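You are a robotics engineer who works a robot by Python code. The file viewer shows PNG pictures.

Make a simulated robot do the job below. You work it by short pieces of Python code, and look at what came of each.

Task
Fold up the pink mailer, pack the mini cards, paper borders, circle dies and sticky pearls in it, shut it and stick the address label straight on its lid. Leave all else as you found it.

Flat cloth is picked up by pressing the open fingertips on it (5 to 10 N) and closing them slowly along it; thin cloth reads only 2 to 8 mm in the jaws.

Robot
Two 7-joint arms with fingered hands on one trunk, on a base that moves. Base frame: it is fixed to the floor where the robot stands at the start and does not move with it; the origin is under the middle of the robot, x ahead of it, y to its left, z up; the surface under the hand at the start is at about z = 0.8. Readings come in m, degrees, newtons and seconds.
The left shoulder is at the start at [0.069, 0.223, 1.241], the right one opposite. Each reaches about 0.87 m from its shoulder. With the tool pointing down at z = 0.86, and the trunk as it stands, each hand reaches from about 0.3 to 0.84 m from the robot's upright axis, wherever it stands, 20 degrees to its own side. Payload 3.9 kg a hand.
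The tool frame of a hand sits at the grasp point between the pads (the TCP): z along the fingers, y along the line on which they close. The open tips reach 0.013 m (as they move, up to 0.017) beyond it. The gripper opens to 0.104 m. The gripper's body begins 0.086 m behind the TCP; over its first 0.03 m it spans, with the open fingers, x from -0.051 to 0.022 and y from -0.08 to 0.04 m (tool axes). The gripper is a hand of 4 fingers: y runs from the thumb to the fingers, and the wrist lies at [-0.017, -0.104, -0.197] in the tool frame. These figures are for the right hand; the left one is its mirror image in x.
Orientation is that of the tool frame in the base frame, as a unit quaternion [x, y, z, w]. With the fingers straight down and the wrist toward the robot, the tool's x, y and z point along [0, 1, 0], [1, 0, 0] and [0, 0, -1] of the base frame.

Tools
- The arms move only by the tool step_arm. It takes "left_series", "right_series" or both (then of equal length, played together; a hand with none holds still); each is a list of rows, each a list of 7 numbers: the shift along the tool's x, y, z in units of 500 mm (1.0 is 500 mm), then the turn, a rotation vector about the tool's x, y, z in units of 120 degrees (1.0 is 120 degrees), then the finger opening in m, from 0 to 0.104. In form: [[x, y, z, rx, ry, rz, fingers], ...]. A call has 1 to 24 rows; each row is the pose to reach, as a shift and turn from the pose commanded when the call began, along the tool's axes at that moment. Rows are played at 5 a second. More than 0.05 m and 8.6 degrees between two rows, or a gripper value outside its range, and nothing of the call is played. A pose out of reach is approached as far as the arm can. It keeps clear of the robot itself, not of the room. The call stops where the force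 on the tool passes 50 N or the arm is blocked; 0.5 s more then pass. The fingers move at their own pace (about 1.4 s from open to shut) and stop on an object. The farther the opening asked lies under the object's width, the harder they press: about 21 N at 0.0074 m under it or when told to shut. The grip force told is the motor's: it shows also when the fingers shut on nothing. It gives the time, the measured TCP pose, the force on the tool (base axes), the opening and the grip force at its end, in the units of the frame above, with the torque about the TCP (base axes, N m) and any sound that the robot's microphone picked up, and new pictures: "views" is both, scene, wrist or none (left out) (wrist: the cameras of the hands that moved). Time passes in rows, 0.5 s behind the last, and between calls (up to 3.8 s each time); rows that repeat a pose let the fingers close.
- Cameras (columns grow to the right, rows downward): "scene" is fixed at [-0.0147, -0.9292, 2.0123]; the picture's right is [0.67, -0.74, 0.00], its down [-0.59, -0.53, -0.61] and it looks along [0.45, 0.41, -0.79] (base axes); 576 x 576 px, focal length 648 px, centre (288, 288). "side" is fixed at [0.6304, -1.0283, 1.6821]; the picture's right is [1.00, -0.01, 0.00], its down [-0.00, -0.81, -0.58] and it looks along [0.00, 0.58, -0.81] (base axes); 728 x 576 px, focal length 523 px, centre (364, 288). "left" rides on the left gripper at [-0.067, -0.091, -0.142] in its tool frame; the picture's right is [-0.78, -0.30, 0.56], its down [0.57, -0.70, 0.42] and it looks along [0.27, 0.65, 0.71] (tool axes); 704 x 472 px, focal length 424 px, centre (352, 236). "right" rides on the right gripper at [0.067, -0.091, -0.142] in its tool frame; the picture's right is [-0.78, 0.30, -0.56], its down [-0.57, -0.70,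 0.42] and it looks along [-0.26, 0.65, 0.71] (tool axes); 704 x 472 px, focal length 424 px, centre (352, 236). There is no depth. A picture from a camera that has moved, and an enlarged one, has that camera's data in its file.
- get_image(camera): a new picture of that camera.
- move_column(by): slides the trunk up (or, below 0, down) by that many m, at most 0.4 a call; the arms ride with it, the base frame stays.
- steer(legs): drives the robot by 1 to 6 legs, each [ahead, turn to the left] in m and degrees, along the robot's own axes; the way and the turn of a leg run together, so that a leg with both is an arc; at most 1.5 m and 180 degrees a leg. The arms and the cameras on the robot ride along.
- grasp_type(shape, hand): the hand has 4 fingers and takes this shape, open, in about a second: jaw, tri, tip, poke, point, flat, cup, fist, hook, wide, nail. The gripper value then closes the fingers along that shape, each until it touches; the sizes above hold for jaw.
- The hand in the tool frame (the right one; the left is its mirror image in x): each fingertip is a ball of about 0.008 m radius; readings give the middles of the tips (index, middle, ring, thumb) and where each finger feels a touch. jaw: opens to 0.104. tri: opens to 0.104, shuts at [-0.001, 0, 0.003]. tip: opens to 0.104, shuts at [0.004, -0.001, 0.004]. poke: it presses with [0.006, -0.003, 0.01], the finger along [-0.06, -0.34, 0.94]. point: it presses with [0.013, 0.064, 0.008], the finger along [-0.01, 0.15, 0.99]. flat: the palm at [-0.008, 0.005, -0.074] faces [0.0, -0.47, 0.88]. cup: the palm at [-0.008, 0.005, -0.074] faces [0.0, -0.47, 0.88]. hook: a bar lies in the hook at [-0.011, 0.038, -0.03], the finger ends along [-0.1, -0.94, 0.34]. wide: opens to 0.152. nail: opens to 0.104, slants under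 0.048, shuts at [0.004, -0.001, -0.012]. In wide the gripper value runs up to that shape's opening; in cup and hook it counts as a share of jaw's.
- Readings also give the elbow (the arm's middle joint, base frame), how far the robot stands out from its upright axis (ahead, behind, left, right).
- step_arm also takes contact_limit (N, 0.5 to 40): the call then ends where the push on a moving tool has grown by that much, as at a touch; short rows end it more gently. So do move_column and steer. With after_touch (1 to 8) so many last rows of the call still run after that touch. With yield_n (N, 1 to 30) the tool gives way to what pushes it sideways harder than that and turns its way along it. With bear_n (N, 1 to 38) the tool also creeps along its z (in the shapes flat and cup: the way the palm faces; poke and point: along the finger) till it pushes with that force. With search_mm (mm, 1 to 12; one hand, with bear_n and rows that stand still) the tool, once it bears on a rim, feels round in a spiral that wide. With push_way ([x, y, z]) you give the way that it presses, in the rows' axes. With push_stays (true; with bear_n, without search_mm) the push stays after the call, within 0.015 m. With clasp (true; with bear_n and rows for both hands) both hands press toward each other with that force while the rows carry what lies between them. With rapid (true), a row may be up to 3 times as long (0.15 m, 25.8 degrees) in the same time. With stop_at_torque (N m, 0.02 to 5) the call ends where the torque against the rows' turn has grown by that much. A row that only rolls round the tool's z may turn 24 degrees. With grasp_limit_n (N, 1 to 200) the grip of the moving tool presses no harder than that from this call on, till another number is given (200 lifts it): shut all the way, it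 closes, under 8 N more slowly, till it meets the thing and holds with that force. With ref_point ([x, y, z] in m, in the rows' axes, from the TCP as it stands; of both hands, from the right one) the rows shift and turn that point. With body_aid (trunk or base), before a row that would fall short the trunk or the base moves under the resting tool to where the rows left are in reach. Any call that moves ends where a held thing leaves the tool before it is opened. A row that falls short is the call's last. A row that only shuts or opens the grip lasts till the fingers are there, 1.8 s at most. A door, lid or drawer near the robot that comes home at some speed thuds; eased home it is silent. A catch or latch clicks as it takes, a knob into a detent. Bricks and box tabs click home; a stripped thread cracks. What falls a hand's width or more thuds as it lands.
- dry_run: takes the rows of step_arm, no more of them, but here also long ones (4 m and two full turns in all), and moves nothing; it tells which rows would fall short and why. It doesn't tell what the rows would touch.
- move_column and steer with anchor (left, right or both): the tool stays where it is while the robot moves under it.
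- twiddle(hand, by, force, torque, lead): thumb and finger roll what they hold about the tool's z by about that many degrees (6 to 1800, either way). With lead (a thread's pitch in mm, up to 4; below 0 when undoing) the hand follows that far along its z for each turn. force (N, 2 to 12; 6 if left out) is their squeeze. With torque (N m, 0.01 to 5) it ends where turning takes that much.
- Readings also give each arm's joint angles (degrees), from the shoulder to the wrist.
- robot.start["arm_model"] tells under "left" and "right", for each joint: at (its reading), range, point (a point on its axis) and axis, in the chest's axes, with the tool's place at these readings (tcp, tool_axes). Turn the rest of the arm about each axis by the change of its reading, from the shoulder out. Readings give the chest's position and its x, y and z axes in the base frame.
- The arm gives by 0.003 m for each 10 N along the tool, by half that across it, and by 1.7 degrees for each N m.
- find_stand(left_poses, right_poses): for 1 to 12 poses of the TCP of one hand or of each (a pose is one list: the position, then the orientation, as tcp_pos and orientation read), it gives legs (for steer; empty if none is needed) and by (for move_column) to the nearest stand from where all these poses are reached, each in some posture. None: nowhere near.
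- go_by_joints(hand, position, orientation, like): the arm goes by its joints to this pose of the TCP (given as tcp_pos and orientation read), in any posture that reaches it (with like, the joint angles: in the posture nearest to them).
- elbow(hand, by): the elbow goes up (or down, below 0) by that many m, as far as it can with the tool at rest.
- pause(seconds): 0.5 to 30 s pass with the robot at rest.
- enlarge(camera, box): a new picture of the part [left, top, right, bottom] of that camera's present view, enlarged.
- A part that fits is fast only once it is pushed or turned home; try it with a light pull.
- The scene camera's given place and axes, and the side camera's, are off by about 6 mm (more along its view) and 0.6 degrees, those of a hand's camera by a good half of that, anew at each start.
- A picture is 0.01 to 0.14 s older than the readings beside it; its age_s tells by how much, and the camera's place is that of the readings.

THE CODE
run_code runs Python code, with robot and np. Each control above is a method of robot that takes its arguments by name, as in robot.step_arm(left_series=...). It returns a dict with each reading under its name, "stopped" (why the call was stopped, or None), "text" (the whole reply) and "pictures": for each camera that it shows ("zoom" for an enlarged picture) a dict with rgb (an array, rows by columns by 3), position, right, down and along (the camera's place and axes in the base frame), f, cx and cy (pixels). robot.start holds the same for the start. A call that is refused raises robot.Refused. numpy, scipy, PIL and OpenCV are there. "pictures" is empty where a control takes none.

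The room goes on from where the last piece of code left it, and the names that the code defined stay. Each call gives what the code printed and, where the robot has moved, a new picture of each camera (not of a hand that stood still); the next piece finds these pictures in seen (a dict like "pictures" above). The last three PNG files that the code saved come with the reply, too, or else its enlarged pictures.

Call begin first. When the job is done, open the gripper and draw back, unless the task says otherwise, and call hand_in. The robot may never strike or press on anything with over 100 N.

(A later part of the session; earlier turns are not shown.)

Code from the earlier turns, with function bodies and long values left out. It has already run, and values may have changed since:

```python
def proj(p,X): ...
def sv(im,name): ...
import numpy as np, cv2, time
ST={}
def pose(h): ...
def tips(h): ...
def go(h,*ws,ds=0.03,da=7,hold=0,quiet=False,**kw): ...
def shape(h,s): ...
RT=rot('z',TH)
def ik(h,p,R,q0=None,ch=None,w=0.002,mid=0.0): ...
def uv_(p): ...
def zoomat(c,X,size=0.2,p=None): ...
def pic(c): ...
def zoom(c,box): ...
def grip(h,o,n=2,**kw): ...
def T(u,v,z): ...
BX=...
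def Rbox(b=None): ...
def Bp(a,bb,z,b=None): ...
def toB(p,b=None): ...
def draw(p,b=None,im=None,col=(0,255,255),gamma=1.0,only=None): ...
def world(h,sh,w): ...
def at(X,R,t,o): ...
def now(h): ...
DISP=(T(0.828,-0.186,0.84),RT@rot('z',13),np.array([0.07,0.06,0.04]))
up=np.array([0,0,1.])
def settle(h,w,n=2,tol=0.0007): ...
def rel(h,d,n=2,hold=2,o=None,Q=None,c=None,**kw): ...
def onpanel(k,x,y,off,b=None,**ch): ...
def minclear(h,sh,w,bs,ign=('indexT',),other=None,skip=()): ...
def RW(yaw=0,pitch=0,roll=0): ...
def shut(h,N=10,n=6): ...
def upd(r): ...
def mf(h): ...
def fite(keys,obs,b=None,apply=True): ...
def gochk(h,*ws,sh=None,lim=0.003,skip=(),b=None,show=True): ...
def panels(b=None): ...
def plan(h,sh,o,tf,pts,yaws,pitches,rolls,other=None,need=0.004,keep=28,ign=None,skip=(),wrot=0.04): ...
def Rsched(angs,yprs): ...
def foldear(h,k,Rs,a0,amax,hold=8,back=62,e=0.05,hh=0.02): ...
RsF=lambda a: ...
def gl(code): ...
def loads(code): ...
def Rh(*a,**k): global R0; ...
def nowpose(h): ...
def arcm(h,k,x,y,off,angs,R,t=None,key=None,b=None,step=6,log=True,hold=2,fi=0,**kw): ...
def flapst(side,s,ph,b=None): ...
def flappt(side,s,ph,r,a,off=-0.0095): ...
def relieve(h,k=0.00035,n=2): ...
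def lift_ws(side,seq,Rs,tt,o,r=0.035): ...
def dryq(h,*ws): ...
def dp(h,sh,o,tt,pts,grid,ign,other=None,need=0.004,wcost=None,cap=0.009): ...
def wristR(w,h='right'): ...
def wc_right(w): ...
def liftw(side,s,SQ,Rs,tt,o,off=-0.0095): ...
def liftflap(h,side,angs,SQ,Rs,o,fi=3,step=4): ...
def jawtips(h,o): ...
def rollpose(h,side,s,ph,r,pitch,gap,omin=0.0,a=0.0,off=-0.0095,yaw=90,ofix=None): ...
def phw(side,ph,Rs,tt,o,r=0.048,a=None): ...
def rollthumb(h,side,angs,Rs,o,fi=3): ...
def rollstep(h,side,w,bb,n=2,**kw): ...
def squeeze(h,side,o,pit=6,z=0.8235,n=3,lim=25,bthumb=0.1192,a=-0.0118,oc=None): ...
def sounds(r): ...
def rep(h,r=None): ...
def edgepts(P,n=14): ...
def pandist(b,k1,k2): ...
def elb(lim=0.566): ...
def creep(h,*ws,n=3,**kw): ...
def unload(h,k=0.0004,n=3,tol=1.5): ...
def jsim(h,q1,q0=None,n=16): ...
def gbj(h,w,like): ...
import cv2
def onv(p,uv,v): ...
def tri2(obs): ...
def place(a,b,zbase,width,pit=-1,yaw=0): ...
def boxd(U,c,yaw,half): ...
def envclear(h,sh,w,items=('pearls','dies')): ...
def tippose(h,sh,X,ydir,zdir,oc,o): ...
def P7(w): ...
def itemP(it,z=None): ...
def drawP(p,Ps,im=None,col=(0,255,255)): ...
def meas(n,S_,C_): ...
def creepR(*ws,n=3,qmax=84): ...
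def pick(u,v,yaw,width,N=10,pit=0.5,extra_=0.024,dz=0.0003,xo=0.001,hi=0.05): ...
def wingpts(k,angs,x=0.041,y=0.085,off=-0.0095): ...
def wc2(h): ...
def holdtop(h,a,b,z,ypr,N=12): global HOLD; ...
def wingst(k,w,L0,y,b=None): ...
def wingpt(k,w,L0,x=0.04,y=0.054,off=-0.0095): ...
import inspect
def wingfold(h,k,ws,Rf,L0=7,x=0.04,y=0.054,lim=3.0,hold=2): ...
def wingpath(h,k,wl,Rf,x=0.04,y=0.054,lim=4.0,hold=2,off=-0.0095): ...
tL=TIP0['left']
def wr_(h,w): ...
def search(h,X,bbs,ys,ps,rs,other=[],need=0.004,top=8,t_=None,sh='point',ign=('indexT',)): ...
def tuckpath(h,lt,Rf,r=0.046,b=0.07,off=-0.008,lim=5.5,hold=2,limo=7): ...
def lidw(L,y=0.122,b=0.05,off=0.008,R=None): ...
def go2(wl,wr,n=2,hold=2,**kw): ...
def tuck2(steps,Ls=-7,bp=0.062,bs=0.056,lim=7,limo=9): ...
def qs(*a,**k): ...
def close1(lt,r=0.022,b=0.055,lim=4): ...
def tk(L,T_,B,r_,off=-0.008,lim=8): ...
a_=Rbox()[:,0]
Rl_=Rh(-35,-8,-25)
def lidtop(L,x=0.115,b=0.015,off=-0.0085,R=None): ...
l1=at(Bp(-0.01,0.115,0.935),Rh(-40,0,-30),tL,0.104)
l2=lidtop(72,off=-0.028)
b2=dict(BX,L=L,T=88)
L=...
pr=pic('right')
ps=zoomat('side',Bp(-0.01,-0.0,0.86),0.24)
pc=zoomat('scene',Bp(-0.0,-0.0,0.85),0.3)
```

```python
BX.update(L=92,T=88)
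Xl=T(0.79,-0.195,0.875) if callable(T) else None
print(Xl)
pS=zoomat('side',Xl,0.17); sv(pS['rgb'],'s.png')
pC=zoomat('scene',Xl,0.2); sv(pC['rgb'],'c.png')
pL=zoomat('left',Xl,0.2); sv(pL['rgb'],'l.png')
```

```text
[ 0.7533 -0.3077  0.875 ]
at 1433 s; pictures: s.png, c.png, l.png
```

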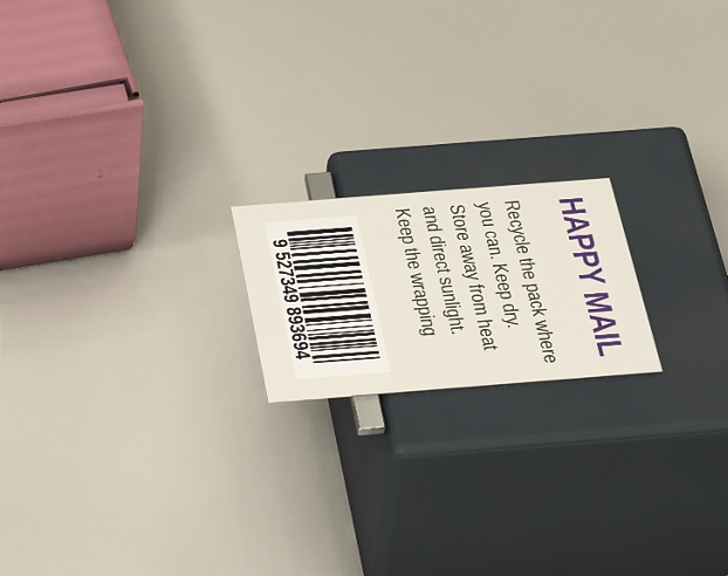

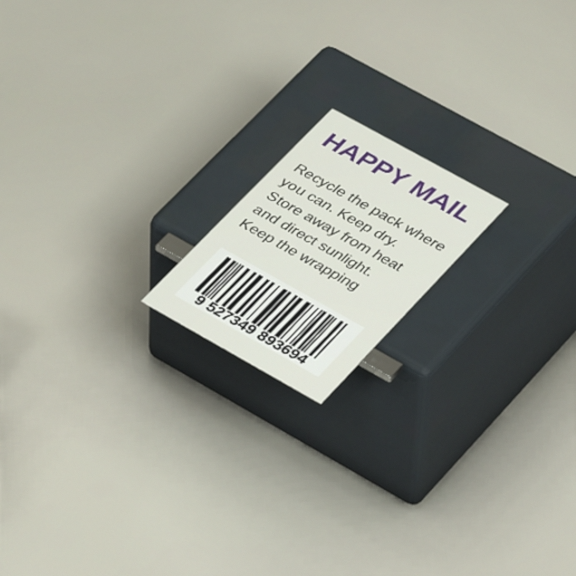

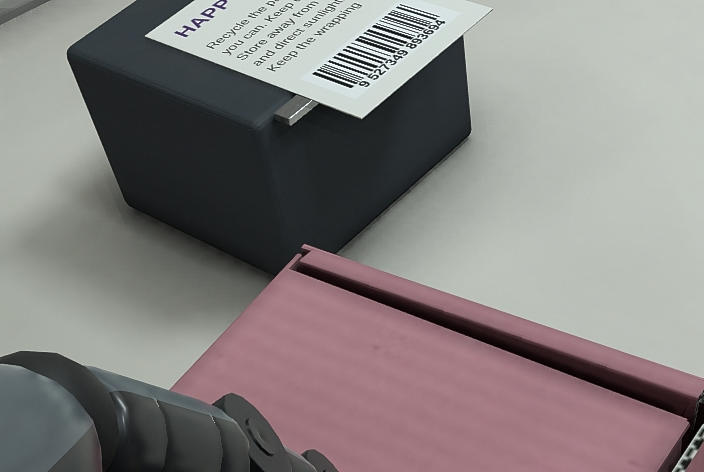

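```python
def tri(obs):
    A=np.zeros((3,3)); bb=np.zeros(3); rs=[]
    for p,(c,r) in obs:
        o=np.array(p['position']); d=np.array(p['along'])+(c-p['cx'])/p['f']*np.array(p['right'])+(r-p['cy'])/p['f']*np.array(p['down']); d/=np.linalg.norm(d)
        M=np.eye(3)-np.outer(d,d); A+=M; bb+=M@o; rs.append((o,d))
    X=np.linalg.solve(A,bb)
    return X,[round(1000*np.linalg.norm(np.cross(X-o,d)),1) for o,d in rs]
LC={}
for n,obs in dict(NL=[(pS,(231,207)),(pC,(141,301)),(pL,(361,118))],NR=[(pS,(269,403)),(pC,(323,404)),(pL,(492,9))],FL=[(pS,(609,178)),(pC,(333,109)),(pL,(145,37))],FR=[(pS,(662,371)),(pC,(509,204))],
                  barL=[(pS,(305,174)),(pC,(155,247)),(pL,(288,120))],barR=[(pS,(359,428)),(pC,(390,375))],
                  dNL=[(pS,(328,155)),(pC,(150,226)),(pL,(258,128))],dNR=[(pS,(397,452)),(pC,(421,372))]).items():
    X,res=tri(obs); LC[n]=X; print(n,uv_(X),res)
e1=(LC['FL']+LC['FR']-LC['NL']-LC['NR'])/2; e2=(LC['NL']+LC['FL']-LC['NR']-LC['FR'])/2
print(np.linalg.norm(e1),np.linalg.norm(e2),np.degrees(np.arctan2(*(RT.T@e1)[[1,0]])),np.degrees(np.arctan2(*(RT.T@e2)[[1,0]]))-90)
N0=(LC['NL']+LC['NR'])/2; e1u=e1/np.linalg.norm(e1)
print('bar',(LC['barL']-N0)@e1u,(LC['barR']-N0)@e1u,'disp',(LC['dNL']-N0)@e1u,(LC['dNR']-N0)@e1u)
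print(DISP)
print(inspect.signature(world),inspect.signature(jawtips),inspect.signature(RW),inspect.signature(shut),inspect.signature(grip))
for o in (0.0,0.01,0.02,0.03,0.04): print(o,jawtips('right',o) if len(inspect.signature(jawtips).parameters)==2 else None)
```

```text
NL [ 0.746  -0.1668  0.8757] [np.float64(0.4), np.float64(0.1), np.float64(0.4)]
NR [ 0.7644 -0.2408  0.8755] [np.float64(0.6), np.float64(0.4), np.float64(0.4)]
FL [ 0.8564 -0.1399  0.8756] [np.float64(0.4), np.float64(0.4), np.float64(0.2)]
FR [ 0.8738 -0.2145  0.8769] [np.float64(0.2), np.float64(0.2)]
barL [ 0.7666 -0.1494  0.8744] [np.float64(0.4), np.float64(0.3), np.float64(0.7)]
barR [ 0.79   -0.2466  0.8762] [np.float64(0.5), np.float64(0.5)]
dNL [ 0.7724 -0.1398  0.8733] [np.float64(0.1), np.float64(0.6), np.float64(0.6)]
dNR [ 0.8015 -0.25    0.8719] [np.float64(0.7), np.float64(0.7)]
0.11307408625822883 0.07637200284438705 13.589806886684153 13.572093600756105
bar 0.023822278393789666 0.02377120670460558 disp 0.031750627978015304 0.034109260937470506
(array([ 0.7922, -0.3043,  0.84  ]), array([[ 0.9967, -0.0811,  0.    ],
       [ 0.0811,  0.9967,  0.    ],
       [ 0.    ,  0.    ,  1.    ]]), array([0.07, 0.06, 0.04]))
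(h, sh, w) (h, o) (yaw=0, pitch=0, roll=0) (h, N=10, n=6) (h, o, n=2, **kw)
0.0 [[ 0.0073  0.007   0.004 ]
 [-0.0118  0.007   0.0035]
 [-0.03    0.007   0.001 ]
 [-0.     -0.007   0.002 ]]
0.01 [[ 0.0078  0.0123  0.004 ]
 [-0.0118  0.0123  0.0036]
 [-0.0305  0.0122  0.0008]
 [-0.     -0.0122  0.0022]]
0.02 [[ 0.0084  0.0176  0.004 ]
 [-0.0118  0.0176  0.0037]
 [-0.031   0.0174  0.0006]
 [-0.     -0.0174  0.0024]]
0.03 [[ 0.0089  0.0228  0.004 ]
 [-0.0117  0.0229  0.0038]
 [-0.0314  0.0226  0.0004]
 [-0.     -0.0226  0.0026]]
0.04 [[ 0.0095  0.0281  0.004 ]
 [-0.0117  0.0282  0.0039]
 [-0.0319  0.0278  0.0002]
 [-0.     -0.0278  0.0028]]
at 1433 s; pictures: none, as the robot has not moved
```

```python
obs=[(ps,'sR',3,(627,552)),(ps,'sR',2,(633,437)),(ps,'sR',1,(261,494)),(ps,'sL',2,(514,81)),(ps,'sL',1,(179,128)),(ps,'F',(1,2),(236,400)),(ps,'F',(1,2),(192,200)),(ps,'B',1,(627,432)),(ps,'L',2,(195,153)),
     (pc,'sR',3,(551,335)),(pc,'sR',2,(549,256)),(pc,'sR',0,(397,527)),(pc,'sR',1,(391,447)),(pc,'sL',2,(199,97)),(pc,'sL',1,(31,275)),(pc,'sL',0,(51,353)),(pc,'F',(1,2),(110,314)),(pc,'F',(1,2),(310,412)),(pc,'L',2,(56,282)),(pc,'L',1,(377,440))]
b3=fite(['u','v','yaw','B','F','L'],obs,apply=False)
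BX.update(b3); a_=Rbox()[:,0]; b_=Rbox()[:,1]
sv(draw(ps,only=['F','B','L','sL','sR']),'s.png')
P=panels(); print('lid',[toB(q) for q in P['L']['P']])
def Rlab(yaw,th,flip):
    f=RT@np.array([np.cos(np.radians(yaw)),np.sin(np.radians(yaw)),0]); t=np.radians(th)
    z=f*np.cos(t)-up*np.sin(t); y=(up*np.cos(t)+f*np.sin(t))*(-1 if flip else 1)
    return np.column_stack([np.cross(y,z),y,z])
zl=0.8757
for flip in (True,False):
    print('flip',flip)
    R=Rlab(13.6,0,flip); c=N0+0.0115*e1u; c[2]=zl
    w=(c-R@np.array([-0.005,0,0.003]),R,0.03)
    print(' pick',minclear('right','jaw',w,[BX],(),[]),wr_('right',w),wc2('right')(w))
    for th in (10,13,16,19,22):
        R=Rlab(BX['yaw'],th,flip)
        far=Bp(0.057,-0.019,0.8688); c=far-R[:,2]*(0.113-0.0115)
        for o in (0.0,0.008):
            w=(c-R@np.array([-0.005,0,0.003]),R,o)
            print('  ',th,o,minclear('right','jaw',w,[BX],(),[]),wr_('right',w))
```

```text
{'u': 0.6091, 'v': -0.0412, 'yaw': 19.9917, 'B': 91.3727, 'F': 89.4027, 'L': 91.1129} res mm [-0.   0.2  0.   1.2  1.9  1.2 -0.4 -0.   1.3 -0.2 -1.1 -0.7  0.9 -0.8  0.1 -0.  -0.3  1.  -0.7  0.6  1.  -0.  -0.2  1.3 -0.5  0.3 -0.3 -0.8 -0.5  0.1  1.1
  1.  -0.1  0.8 -1.8 -0.6]
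lid [array([ 0.0704, -0.097 ,  0.8686]), array([-0.0685, -0.097 ,  0.8626]), array([-0.0685,  0.097 ,  0.8626]), array([0.0704, 0.097 , 0.8686])]
flip True
 pick (-0.018166666666666668, 'DISP', 'index3') [ 0.5692 -0.2364  0.9797] 0
   10 0.0 (-0.009272891712686707, 'L', 'middle2') [ 0.403  -0.1237  1.0236]
   10 0.008 (-0.009449425562872262, 'T', 'middle2') [ 0.403  -0.1237  1.0236]
   13 0.0 (-0.007916089841655911, 'F', 'middle2') [ 0.411  -0.1208  1.038 ]
   13 0.008 (-0.0069929290826440125, 'F', 'middle2') [ 0.411  -0.1208  1.038 ]
   16 0.0 (-0.0015742086701768642, 'F', 'middle2') [ 0.4197 -0.1176  1.0519]
   16 0.008 (-0.004001080257852085, 'F', 'middle2') [ 0.4197 -0.1176  1.0519]
   19 0.0 (0.005246263674163164, 'F', 'middle2') [ 0.429  -0.1142  1.0653]
   19 0.008 (0.002463445578377573, 'F', 'middle2') [ 0.429  -0.1142  1.0653]
   22 0.0 (0.011778750936642412, 'F', 'middle1') [ 0.439  -0.1106  1.0782]
   22 0.008 (0.009245599160364484, 'F', 'middle2') [ 0.439  -0.1106  1.0782]
flip False
 pick (-0.05, 'table', 'wrist') [ 0.5748 -0.2598  0.7717] 560.303129888096
   10 0.0 (-0.001932877204743652, 'F', 'thumb2') [ 0.3773 -0.1586  0.8187]
   10 0.008 (-0.005771670382477903, 'F', 'thumb2') [ 0.3773 -0.1586  0.8187]
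   13 0.0 (0.004893860700081406, 'F', 'thumb2') [ 0.3752 -0.1593  0.8353]
   13 0.008 (0.0010811583981046313, 'F', 'thumb2') [ 0.3752 -0.1593  0.8353]
   16 0.0 (0.01150113638704506, 'F', 'thumb2') [ 0.374  -0.1598  0.8519]
   16 0.008 (0.007928031669142107, 'F', 'thumb2') [ 0.374  -0.1598  0.8519]
   19 0.0 (0.01818948512921214, 'F', 'thumb2') [ 0.3736 -0.1599  0.8686]
   19 0.008 (0.014762733049113864, 'F', 'thumb2') [ 0.3736 -0.1599  0.8686]
   22 0.0 (0.024988641948103775, 'F', 'thumb2') [ 0.374  -0.1598  0.8853]
   22 0.008 (0.021580361320832908, 'F', 'thumb2') [ 0.374  -0.1598  0.8853]
at 1433 s; pictures: s.png
```

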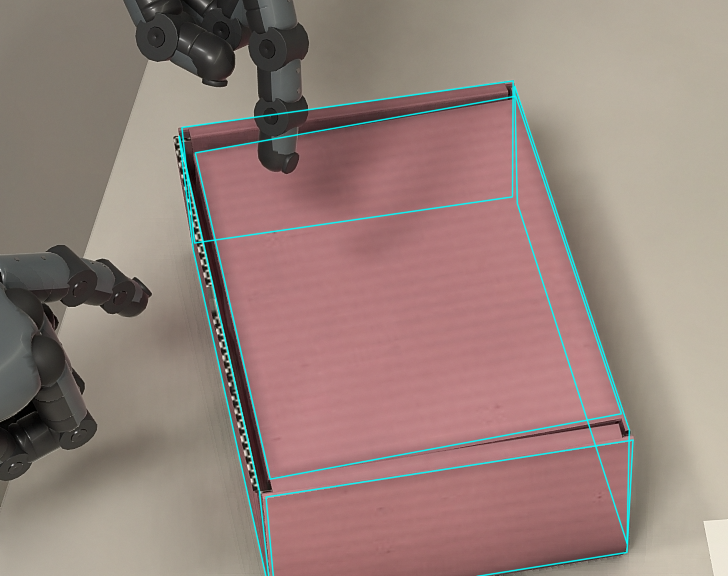

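```python
OFF=np.array([-0.004,0,0.003])
Rk=Rlab(13.6,0,True); ck=N0+0.0115*e1u; ck[2]=zl
wk=(ck-Rk@OFF,Rk,0.03)
Rq=Rlab(BX['yaw'],21,True); cq=Bp(0.057,-0.019,0.8692)-Rq[:,2]*(0.113-0.0115); wq=(cq-Rq@OFF,Rq,0.0)
wpre=(wk[0]-0.10*Rk[:,2]+0.12*up+T(0,-0.06,0)-T(0,0,0),Rk,0.03)
print(uv_(wpre[0]),ST['right_joint angles'])
rng=np.random.default_rng(0); sols=[]
for q5 in (-140,-60,20,100,150):
  for q6 in (-40,40):
    for q7 in (-120,0,120):
        s=ik('right',wpre[0],wpre[1],q0=np.array([5,25,-15,105,q5,q6,q7],float))
        if s[1]<1e-3 and s[2]<0.5:
            s2=ik('right',wk[0],wk[1],q0=s[0]); s3=ik('right',wq[0],wq[1],q0=s[0])
            sols.append(s[0]); print(np.round(s[0]),np.round(s2[0]),round(s2[1],4),np.round(s3[0]),round(s3[1],4))
```

```text
[ 0.6672 -0.2892  0.9957] [-16.1, 20.4, -37.4, 117.7, 28.7, -29.9, -15.7]
[   6.   31.  -32.  117.    2.  -56. -145.] [  22.   11.  -37.   72.  -10.  -36. -138.] 0.0 [  15.    8.  -54.  102.   -4.  -79. -139.] 0.0
[   7.   33.  -14.  112. -157.   55.   15.] [  61.   36.  -83.   72. -163.   34.   79.] 0.0005 [  30.   21.  -48.  101. -163.   77.   39.] 0.0
[  32.   62.  -46.  113. -154.   48.   53.] [  65.   36.  -89.   72. -163.   34.   84.] 0.0004 [  42.   28.  -60.  100. -154.   73.   52.] 0.0
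[  -1.    4.    1.  112. -163.   60.  -14.] [  59.   36.  -80.   72. -163.   34.   76.] 0.0006 [  30.   21.  -48.  101. -163.   77.   39.] 0.0
[   5.   26.  -10.  112. -158.   57.    8.] [  60.   36.  -82.   72. -163.   34.   78.] 0.0005 [  30.   21.  -48.  101. -163.   77.   39.] 0.0
[  29.   60.  -42.  113. -154.   48.   49.] [  64.   36.  -88.   72. -163.   34.   84.] 0.0004 [  39.   26.  -57.  100. -156.   74.   49.] 0.0
[   7.   34.  -34.  117.    2.  -56. -142.] [  23.   13.  -40.   72.  -10.  -36. -135.] 0.0 [  17.   10.  -55.  103.   -2.  -79. -137.] 0.0
[ 36.  64. -69. 118.   0. -47. -99.] [ 42.  32. -74.  73.  -7. -35. -96.] 0.0 [  46.   30.  -81.  108.   18.  -72. -105.] 0.0
[ -2. -22.  -6. 114.  -8. -62. 161.] [ 18. -22.   4.  70. -15. -35. 171.] 0.0013 [-13. -22. -32. 104. -20. -70. 171.] 0.0279
[  -1.    4.    1.  112. -163.   60.  -14.] [  59.   36.  -80.   72. -163.   34.   76.] 0.0006 [  30.   21.  -48.  101. -163.   77.   39.] 0.0
[  10.   39.  -19.  112. -156.   54.   22.] [  61.   36.  -84.   72. -163.   34.   79.] 0.0005 [  30.   21.  -48.  101. -163.   77.   39.] 0.0
[ -2. -22.  -6. 114.  -8. -62. 161.] [ 18. -22.   4.  70. -15. -35. 171.] 0.0013 [-13. -22. -32. 104. -20. -70. 171.] 0.0279
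[   8.   36.  -35.  117.    3.  -55. -140.] [  24.   14.  -42.   72.   -9.  -36. -133.] 0.0 [  18.   11.  -56.  103.   -1.  -79. -135.] 0.0
[  33.   63.  -66.  118.    1.  -48. -102.] [ 40.  31. -71.  73.  -7. -35. -99.] 0.0 [  43.   29.  -78.  108.   16.  -73. -108.] 0.0
[ -2. -14. -10. 114.  -6. -62. 169.] [ 18. -22.   4.  70. -15. -35. 171.] 0.0013 [-13. -22. -32. 104. -20. -70. 171.] 0.0279
[  11.   41.  -39.  117.    3.  -54. -133.] [  26.   18.  -46.   72.   -9.  -36. -128.] 0.0 [  21.   15.  -59.  104.    2.  -79. -131.] 0.0
[ 36.  64. -69. 118.   0. -47. -99.] [ 42.  32. -74.  73.  -7. -35. -96.] 0.0 [  46.   30.  -81.  108.   18.  -72. -105.] 0.0
[ -2. -12. -11. 114.  -6. -62. 171.] [ 18. -22.   4.  70. -15. -35. 171.] 0.0013 [-13. -22. -32. 104. -20. -70. 171.] 0.0279
[   9.   38.  -36.  117.    3.  -55. -138.] [  24.   15.  -43.   72.   -9.  -36. -132.] 0.0 [  19.   12.  -57.  103.   -0.  -79. -134.] 0.0
[ -2. -12. -11. 114.  -5. -62. 171.] [ 18. -22.   4.  70. -15. -35. 171.] 0.0013 [-13. -22. -32. 104. -20. -70. 171.] 0.0279
[  11.   42.  -40.  117.    3.  -54. -133.] [  26.   18.  -46.   72.   -9.  -36. -127.] 0.0 [  22.   15.  -60.  104.    2.  -79. -130.] 0.0
[   9.   38.  -37.  117.    3.  -55. -137.] [  24.   16.  -43.   72.   -9.  -36. -131.] 0.0 [  19.   13.  -58.  103.   -0.  -79. -134.] 0.0
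[ -2. -12. -11. 114.  -5. -62. 171.] [ 18. -22.   4.  70. -15. -35. 171.] 0.0013 [-13. -22. -32. 104. -20. -70. 171.] 0.0279
at 1433 s; pictures: none, as the robot has not moved
```

```python
l1=at(Bp(0.02,0.09,0.95),Rh(-42,10,-40),tL,0.104)
gochk('left',l1,lim=0.01); creep('left',l1,n=2)
p_,R_=pose('right')
r1=(p_-0.01*a_-0.04*b_+0.05*up,R_,0.104)
r2=(T(0.56,-0.30,1.0),R_,0.104)
print(dryq('right',r1,r2)); gochk('right',r1,r2,lim=0.01)
creepR(r1,r2,n=2)
shape('right','jaw'); grip('right',0.03)
print(ST['right_opening'],ST['right_fingertips'])
s=ik('right',wpre[0],wpre[1],q0=np.array([7,32,-32,117,2,-56,-143.])); qq=s[0]; print(qq)
jsim('right',qq)
```

```text
path clearance left 56.9 ('L', 'indexT')
   elbow [0.119 0.263 1.047] 0.476 [ -6.  38. -10. 123.  60. -62.  17.]
   elbow [0.107 0.262 1.047] 0.472 [ -9.  37.  -1. 116.  78. -57.   2.]
(True, 'dry right every row is in reach')
path clearance right 31.7 ('F', 'indexT')
[-17.  24. -35. 123.  30. -33. -14.]
[-16.  28. -32. 127.  34. -35. -12.]
[-10.  39. -21. 131.  50. -38. -11.]
[ -6.  49.  -9. 128.  71. -42. -16.]
0.0302 [[0.0086, 0.0221, 0.0034], [-0.0111, 0.0233, 0.0035], [-0.0309, 0.0236, 0.0001], [0.0, -0.0239, 0.0035]]
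[   6.504    32.4238  -32.9121  116.6634    2.3636  -56.0236 -143.7184]
clear (0.12304437009690623, 'DISP', 'middleT') tcp range [ 0.56 -0.34  0.95] [ 0.67 -0.29  1.  ]
at 1441 s; pictures: scene, right, left, side
```

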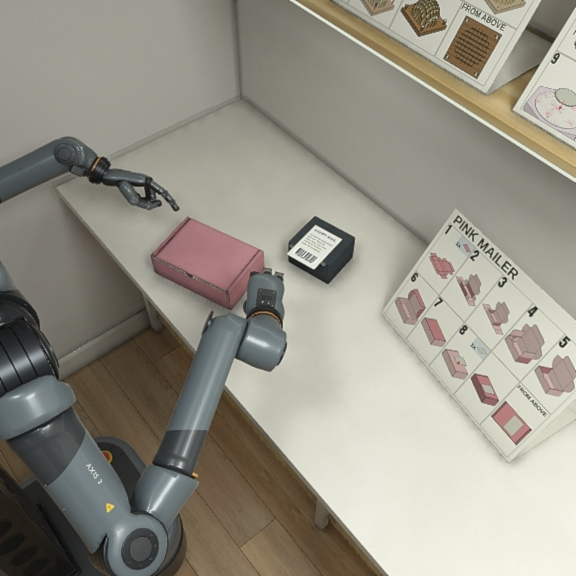

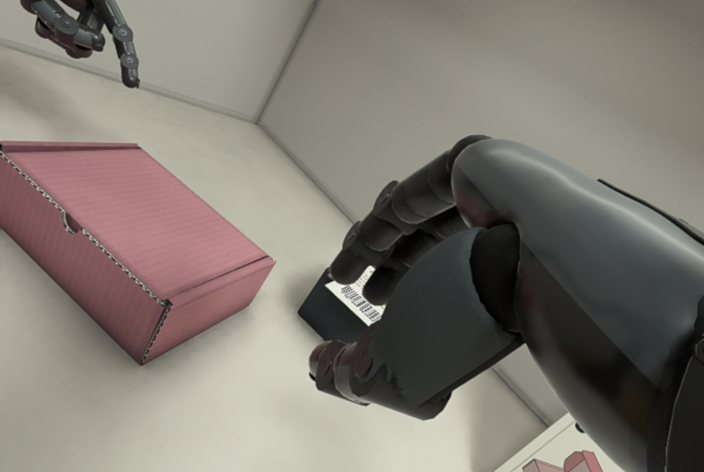

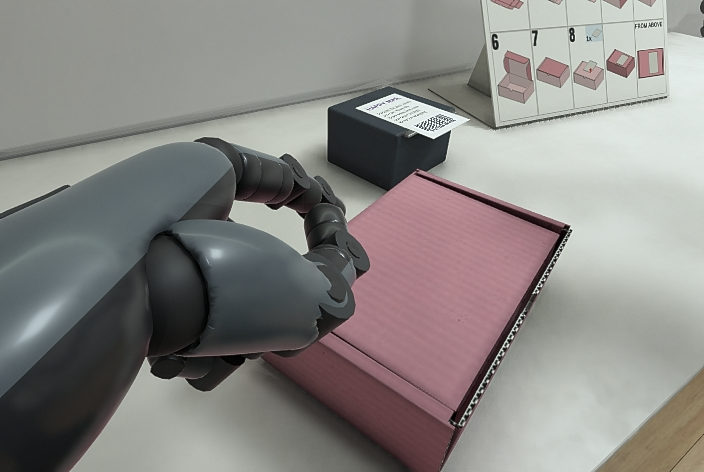

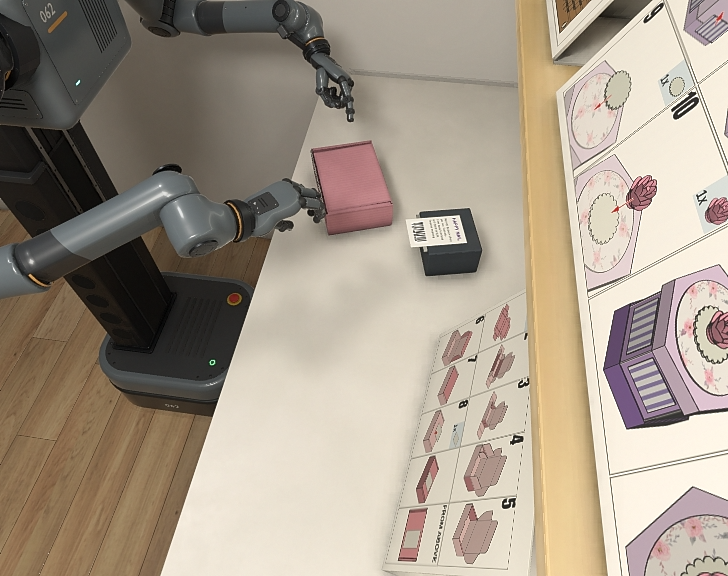

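```python
pz=zoom('left',[565,15,682,93]); sv(pz['rgb'],'sheet.png')
gbj('right',wpre,[float(x) for x in qq])
print(uv_(pose('right')[0]),RT.T@pose('right')[1][:,2],RT.T@pose('right')[1][:,1])
```

```text
[] [   8.   36.  -35.  117.    3.  -55. -140.]
[ 0.6672 -0.289   0.9955] [0.9711 0.2385 0.0029] [ 0.0035 -0.0024 -1.    ]
at 1444 s; pictures: scene, right, side, sheet.png
```

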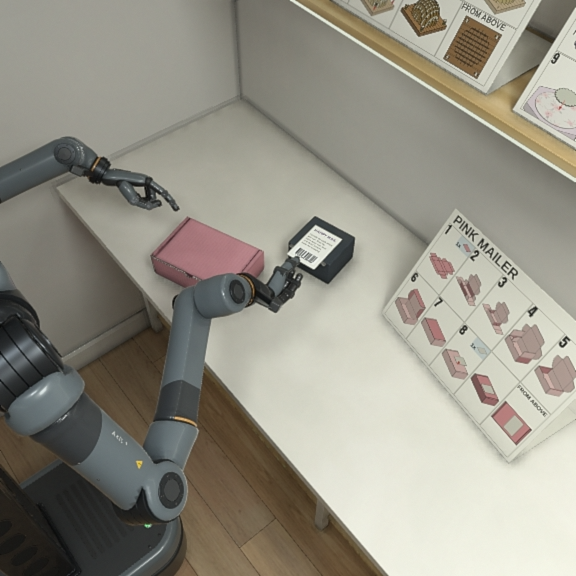

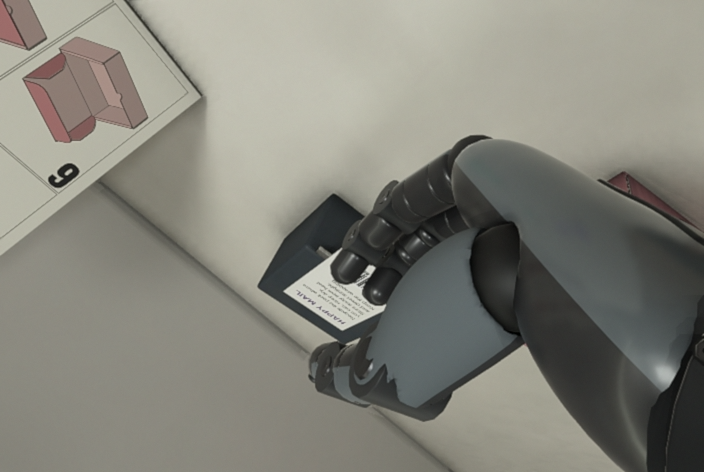

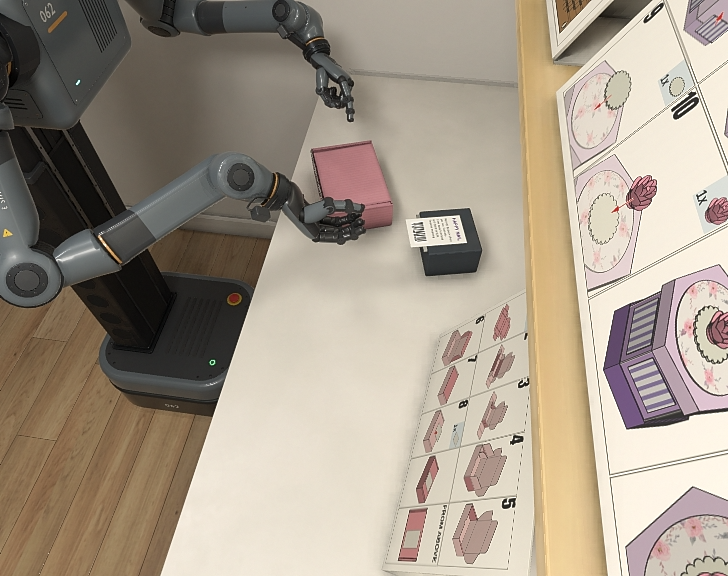

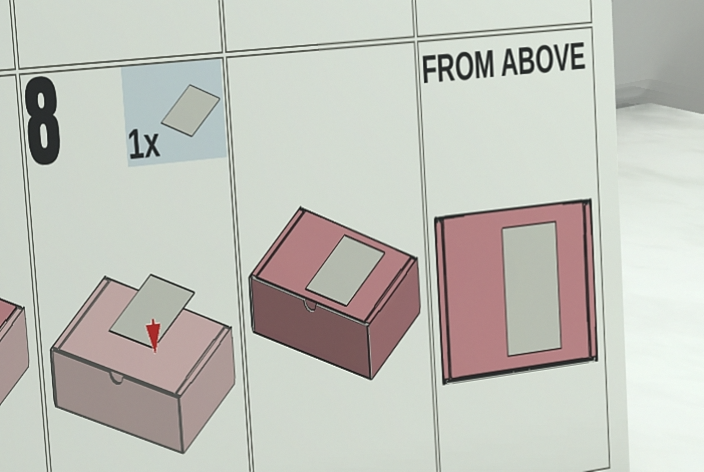

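```python
zk=Rk[:,2]; xk=Rk[:,0]
wa=(wk[0]-0.06*zk+0.02*xk+0.04*up,Rk,0.03)
wb=(wk[0]-0.04*zk,Rk,0.03)
print(minclear('right','jaw',wk,[BX],(),[now('left')],skip=('DISP',)))
print(dryq('right',wa,wb,wk))
gochk('right',wa,wb,lim=0.005)
creepR(wa,wb,n=3); settle('right',wb)
def toLab(X): d=np.asarray(X)-N0; return np.array([d@zk,d@(-xk),np.asarray(X)[2]-zl])
print([toLab(t) for t in tips('right')])
Xl=N0
pS=zoomat('side',Xl,0.14); pL=zoomat('left',Xl,0.16); pR=zoomat('right',Xl,0.14)
def mark(p,Xs,col=(0,255,0)):
    im=np.ascontiguousarray(p['rgb']).copy()
    for X in Xs:
        q=proj(p,X); cv2.circle(im,(int(round(q[0])),int(round(q[1]))),4,col,1,cv2.LINE_AA)
    return im
pts_=list(tips('right'))+[LC[k] for k in ('NL','NR','FL','FR')]
sv(mark(pS,pts_),'s.png'); sv(mark(pL,pts_),'l.png'); sv(mark(pR,pts_),'r.png')
```

```text
(-0.018166666666666668, 'DISP', 'index3')
(True, 'dry right every row is in reach')
path clearance right 14.3 ('DISP', 'indexT')
[  10.   32.  -38.  110.   -0.  -52. -139.]
[  12.   29.  -40.  103.   -4.  -48. -137.]
[  14.   24.  -41.   94.   -6.  -45. -136.]
[  15.   22.  -42.   90.   -8.  -43. -135.]
[  16.   20.  -42.   86.  -10.  -41. -133.]
[  17.   18.  -42.   82.  -10.  -39. -134.]
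[array([-0.0267, -0.0133, -0.0199]), array([-0.0266,  0.0064, -0.0211]), array([-0.03  ,  0.0262, -0.0213]), array([-0.0268, -0.0048,  0.0261])]
at 1449 s; pictures: scene, right, side, s.png, l.png, r.png
```

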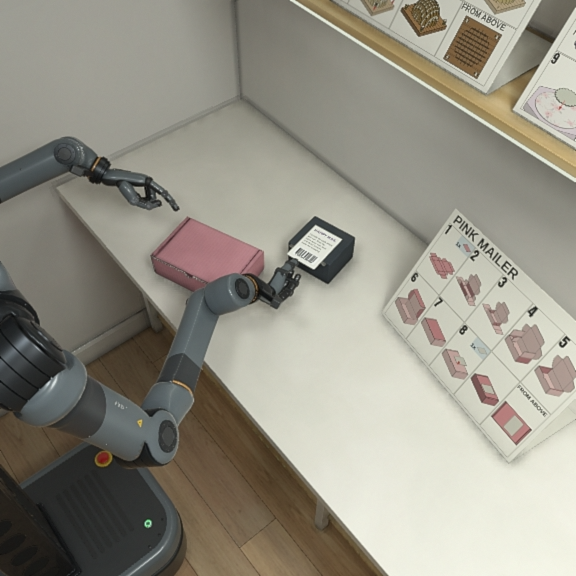

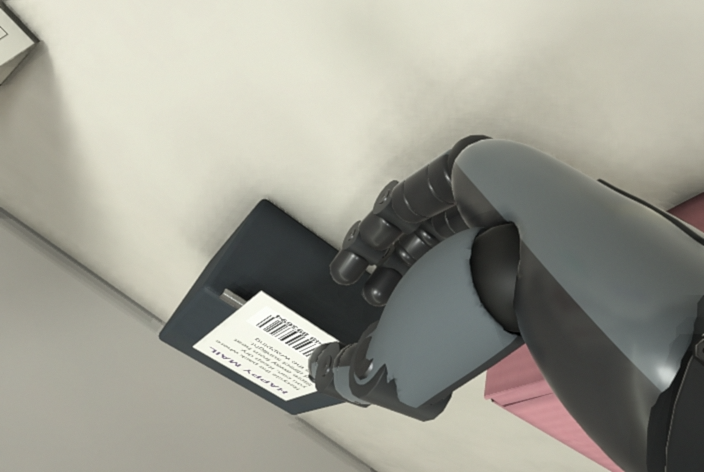

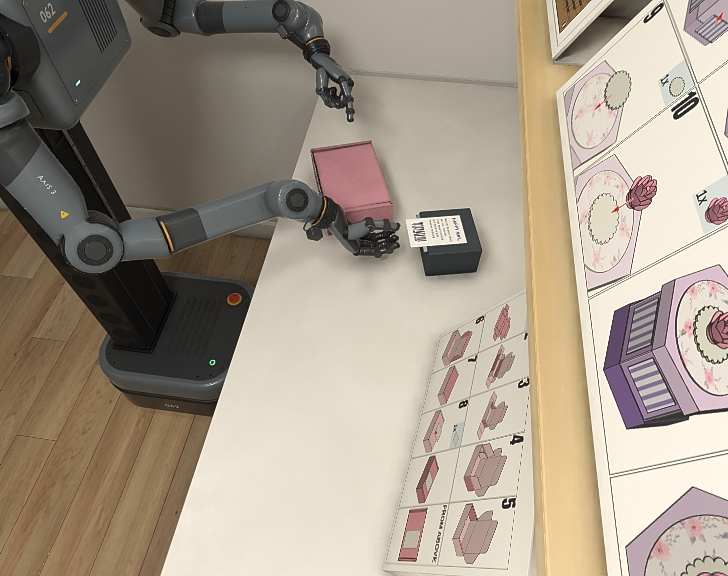

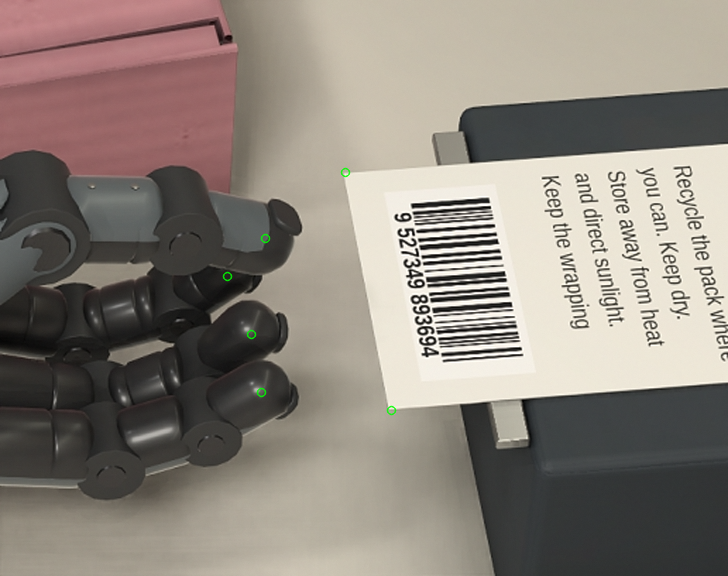

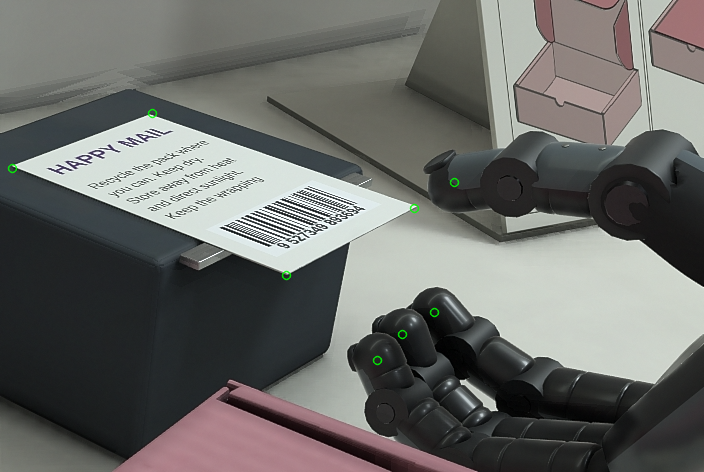

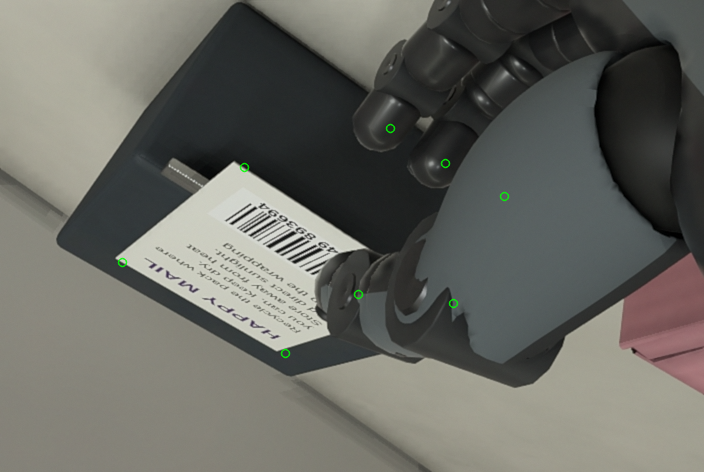

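```python
wk2=(wk[0]-0.002*zk-0.001*up,Rk,0.03)
r=go('right',(wk2[0]-0.012*zk,Rk,0.03),quiet=True,ds=0.008,hold=1)
r=go('right',wk2,quiet=True,ds=0.003,hold=2,contact_limit=1.5,ok=True)
print(r['stopped'],mf('right'),ST.get('right_touch'))
print([toLab(t) for t in tips('right')])
grip('right',0.012)
print([toLab(t) for t in tips('right')],ST.get('right_touch'))
pS=zoomat('side',Xl,0.12); pL=zoomat('left',Xl,0.12); pR=zoomat('right',Xl,0.12)
sv(pS['rgb'],'s.png'); sv(pL['rgb'],'l.png'); sv(pR['rgb'],'r.png')
```

```text
None [-0.04 -0.29  0.11] None
[array([ 0.0098, -0.0147, -0.0216]), array([ 0.0099,  0.005 , -0.0229]), array([ 0.0065,  0.0248, -0.0233]), array([ 0.0101, -0.0058,  0.0244])]
[array([ 0.0109, -0.0144, -0.0136]), array([ 0.0107,  0.0054, -0.0141]), array([ 0.0064,  0.0249, -0.0138]), array([ 0.0097, -0.0051,  0.014 ])] None
at 1453 s; pictures: scene, right, side, s.png, l.png, r.png
```

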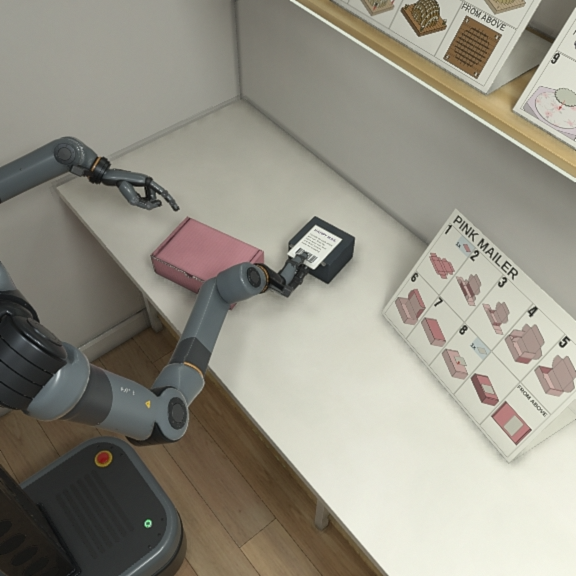

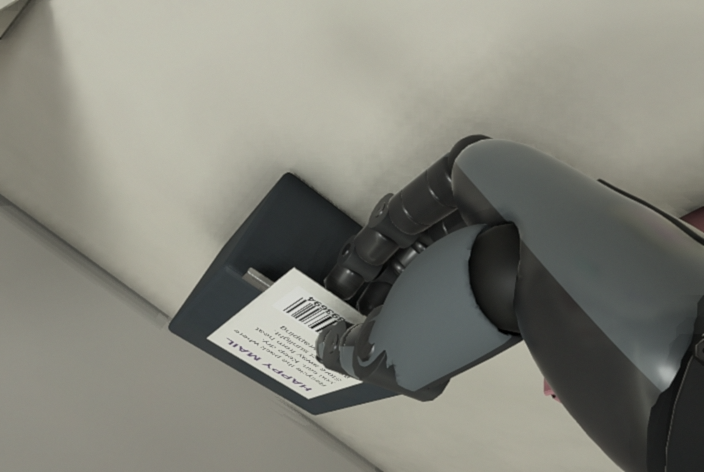

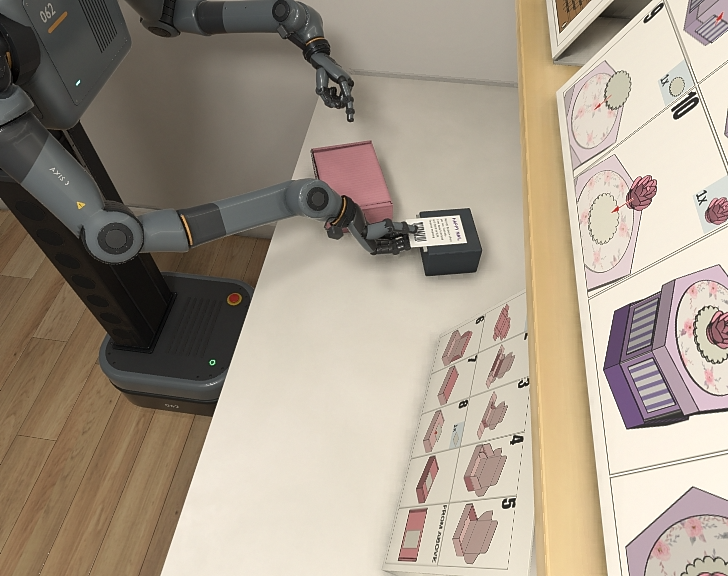

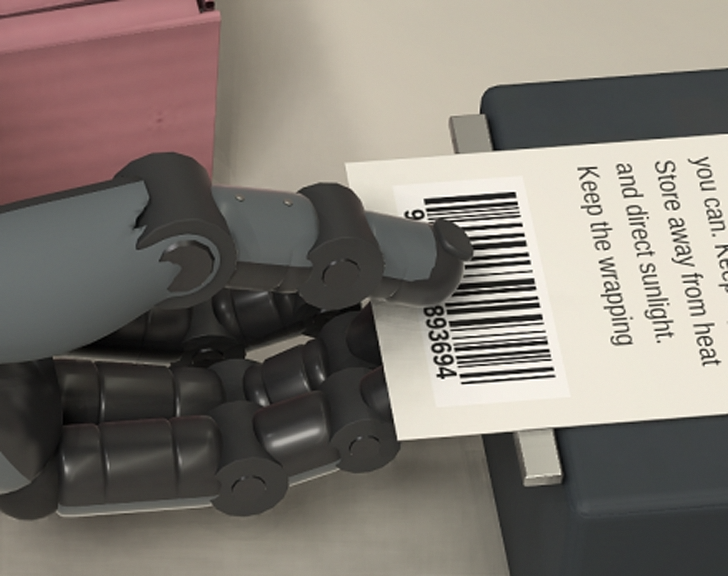

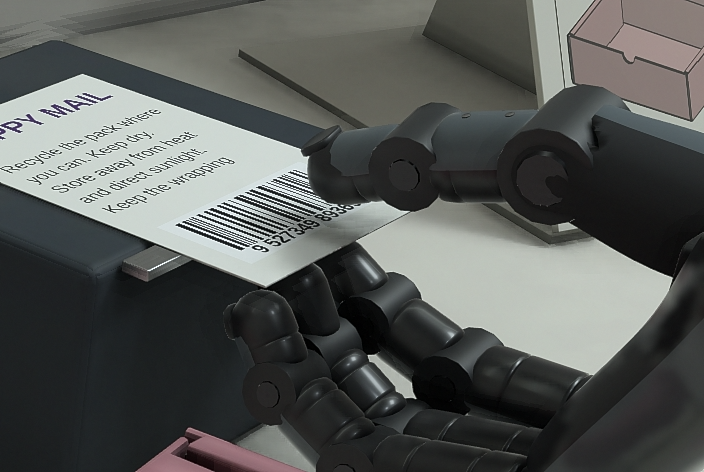

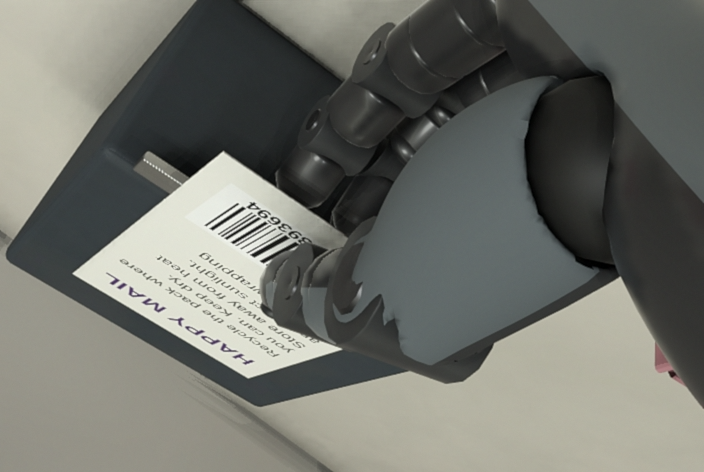

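```python
shut('right',10)
r=upd(robot.pause(seconds=1))
print(ST['right_opening'],ST['right_grip_force'],ST.get('right_touch'),mf('right'),[toLab(t) for t in tips('right')])
for i in range(3):
    r=rel('right',0.0015*up-0.001*zk,n=1,hold=3)
    F=RT.T@np.array(ST['right_mean force']); print(F,ST['right_wrist_torque'],ST['right_opening'],sounds(r))
    if np.linalg.norm(F)>3: break
pS=zoomat('side',T(0.81,-0.19,0.876),0.18); pL=zoomat('left',T(0.81,-0.19,0.876),0.2)
pts_=[LC[k] for k in ('NL','NR','FL','FR','barL','barR','dNL','dNR')]
sv(mark(pS,pts_),'s.png'); sv(mark(pL,pts_),'l.png')
```

```text
| left_mean force: [0.01, -0.14, 0.12] | right_mean force: [-0.06, -0.04, 0.27] | right_touch: [[0.0094, 0.0002, 0.0029], [-0.0111, -0.0021, 0.0018], [-0.0287, -0.003, -0.0002], [-0.0005, -0.0005, 0.0028]]
right p [ 0.7247 -0.3165  0.8761] F [-0.2, 0.0, 0.5] T [-0.01, 0.0, -0.01] op 0.0 gf 10.1 elb [0.2038, -0.4364, 1.023]
0.0 9.7 [[0.0084, -0.0004, 0.0028], [-0.0117, -0.0019, 0.0023], [-0.0298, -0.0027, 0.0005], [-0.0011, -0.0011, 0.0035]] [-0.04 -0.2   0.94] [array([ 0.0109, -0.0131, -0.0042]), array([ 0.0092,  0.0054, -0.0046]), array([ 0.0081,  0.0246, -0.0029]), array([ 0.0087, -0.006 ,  0.0077])]
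[ 0.1987 -0.1831  0.38  ] [0.01, -0.01, 0.0] 0.0 []
[ 0.0832  0.0526 -0.27  ] [-0.02, -0.02, -0.04] 0.0 []
[ 0.1678 -0.2483 -0.15  ] [-0.02, 0.01, 0.0] 0.0 []
at 1459 s; pictures: scene, right, side, s.png, l.png
```

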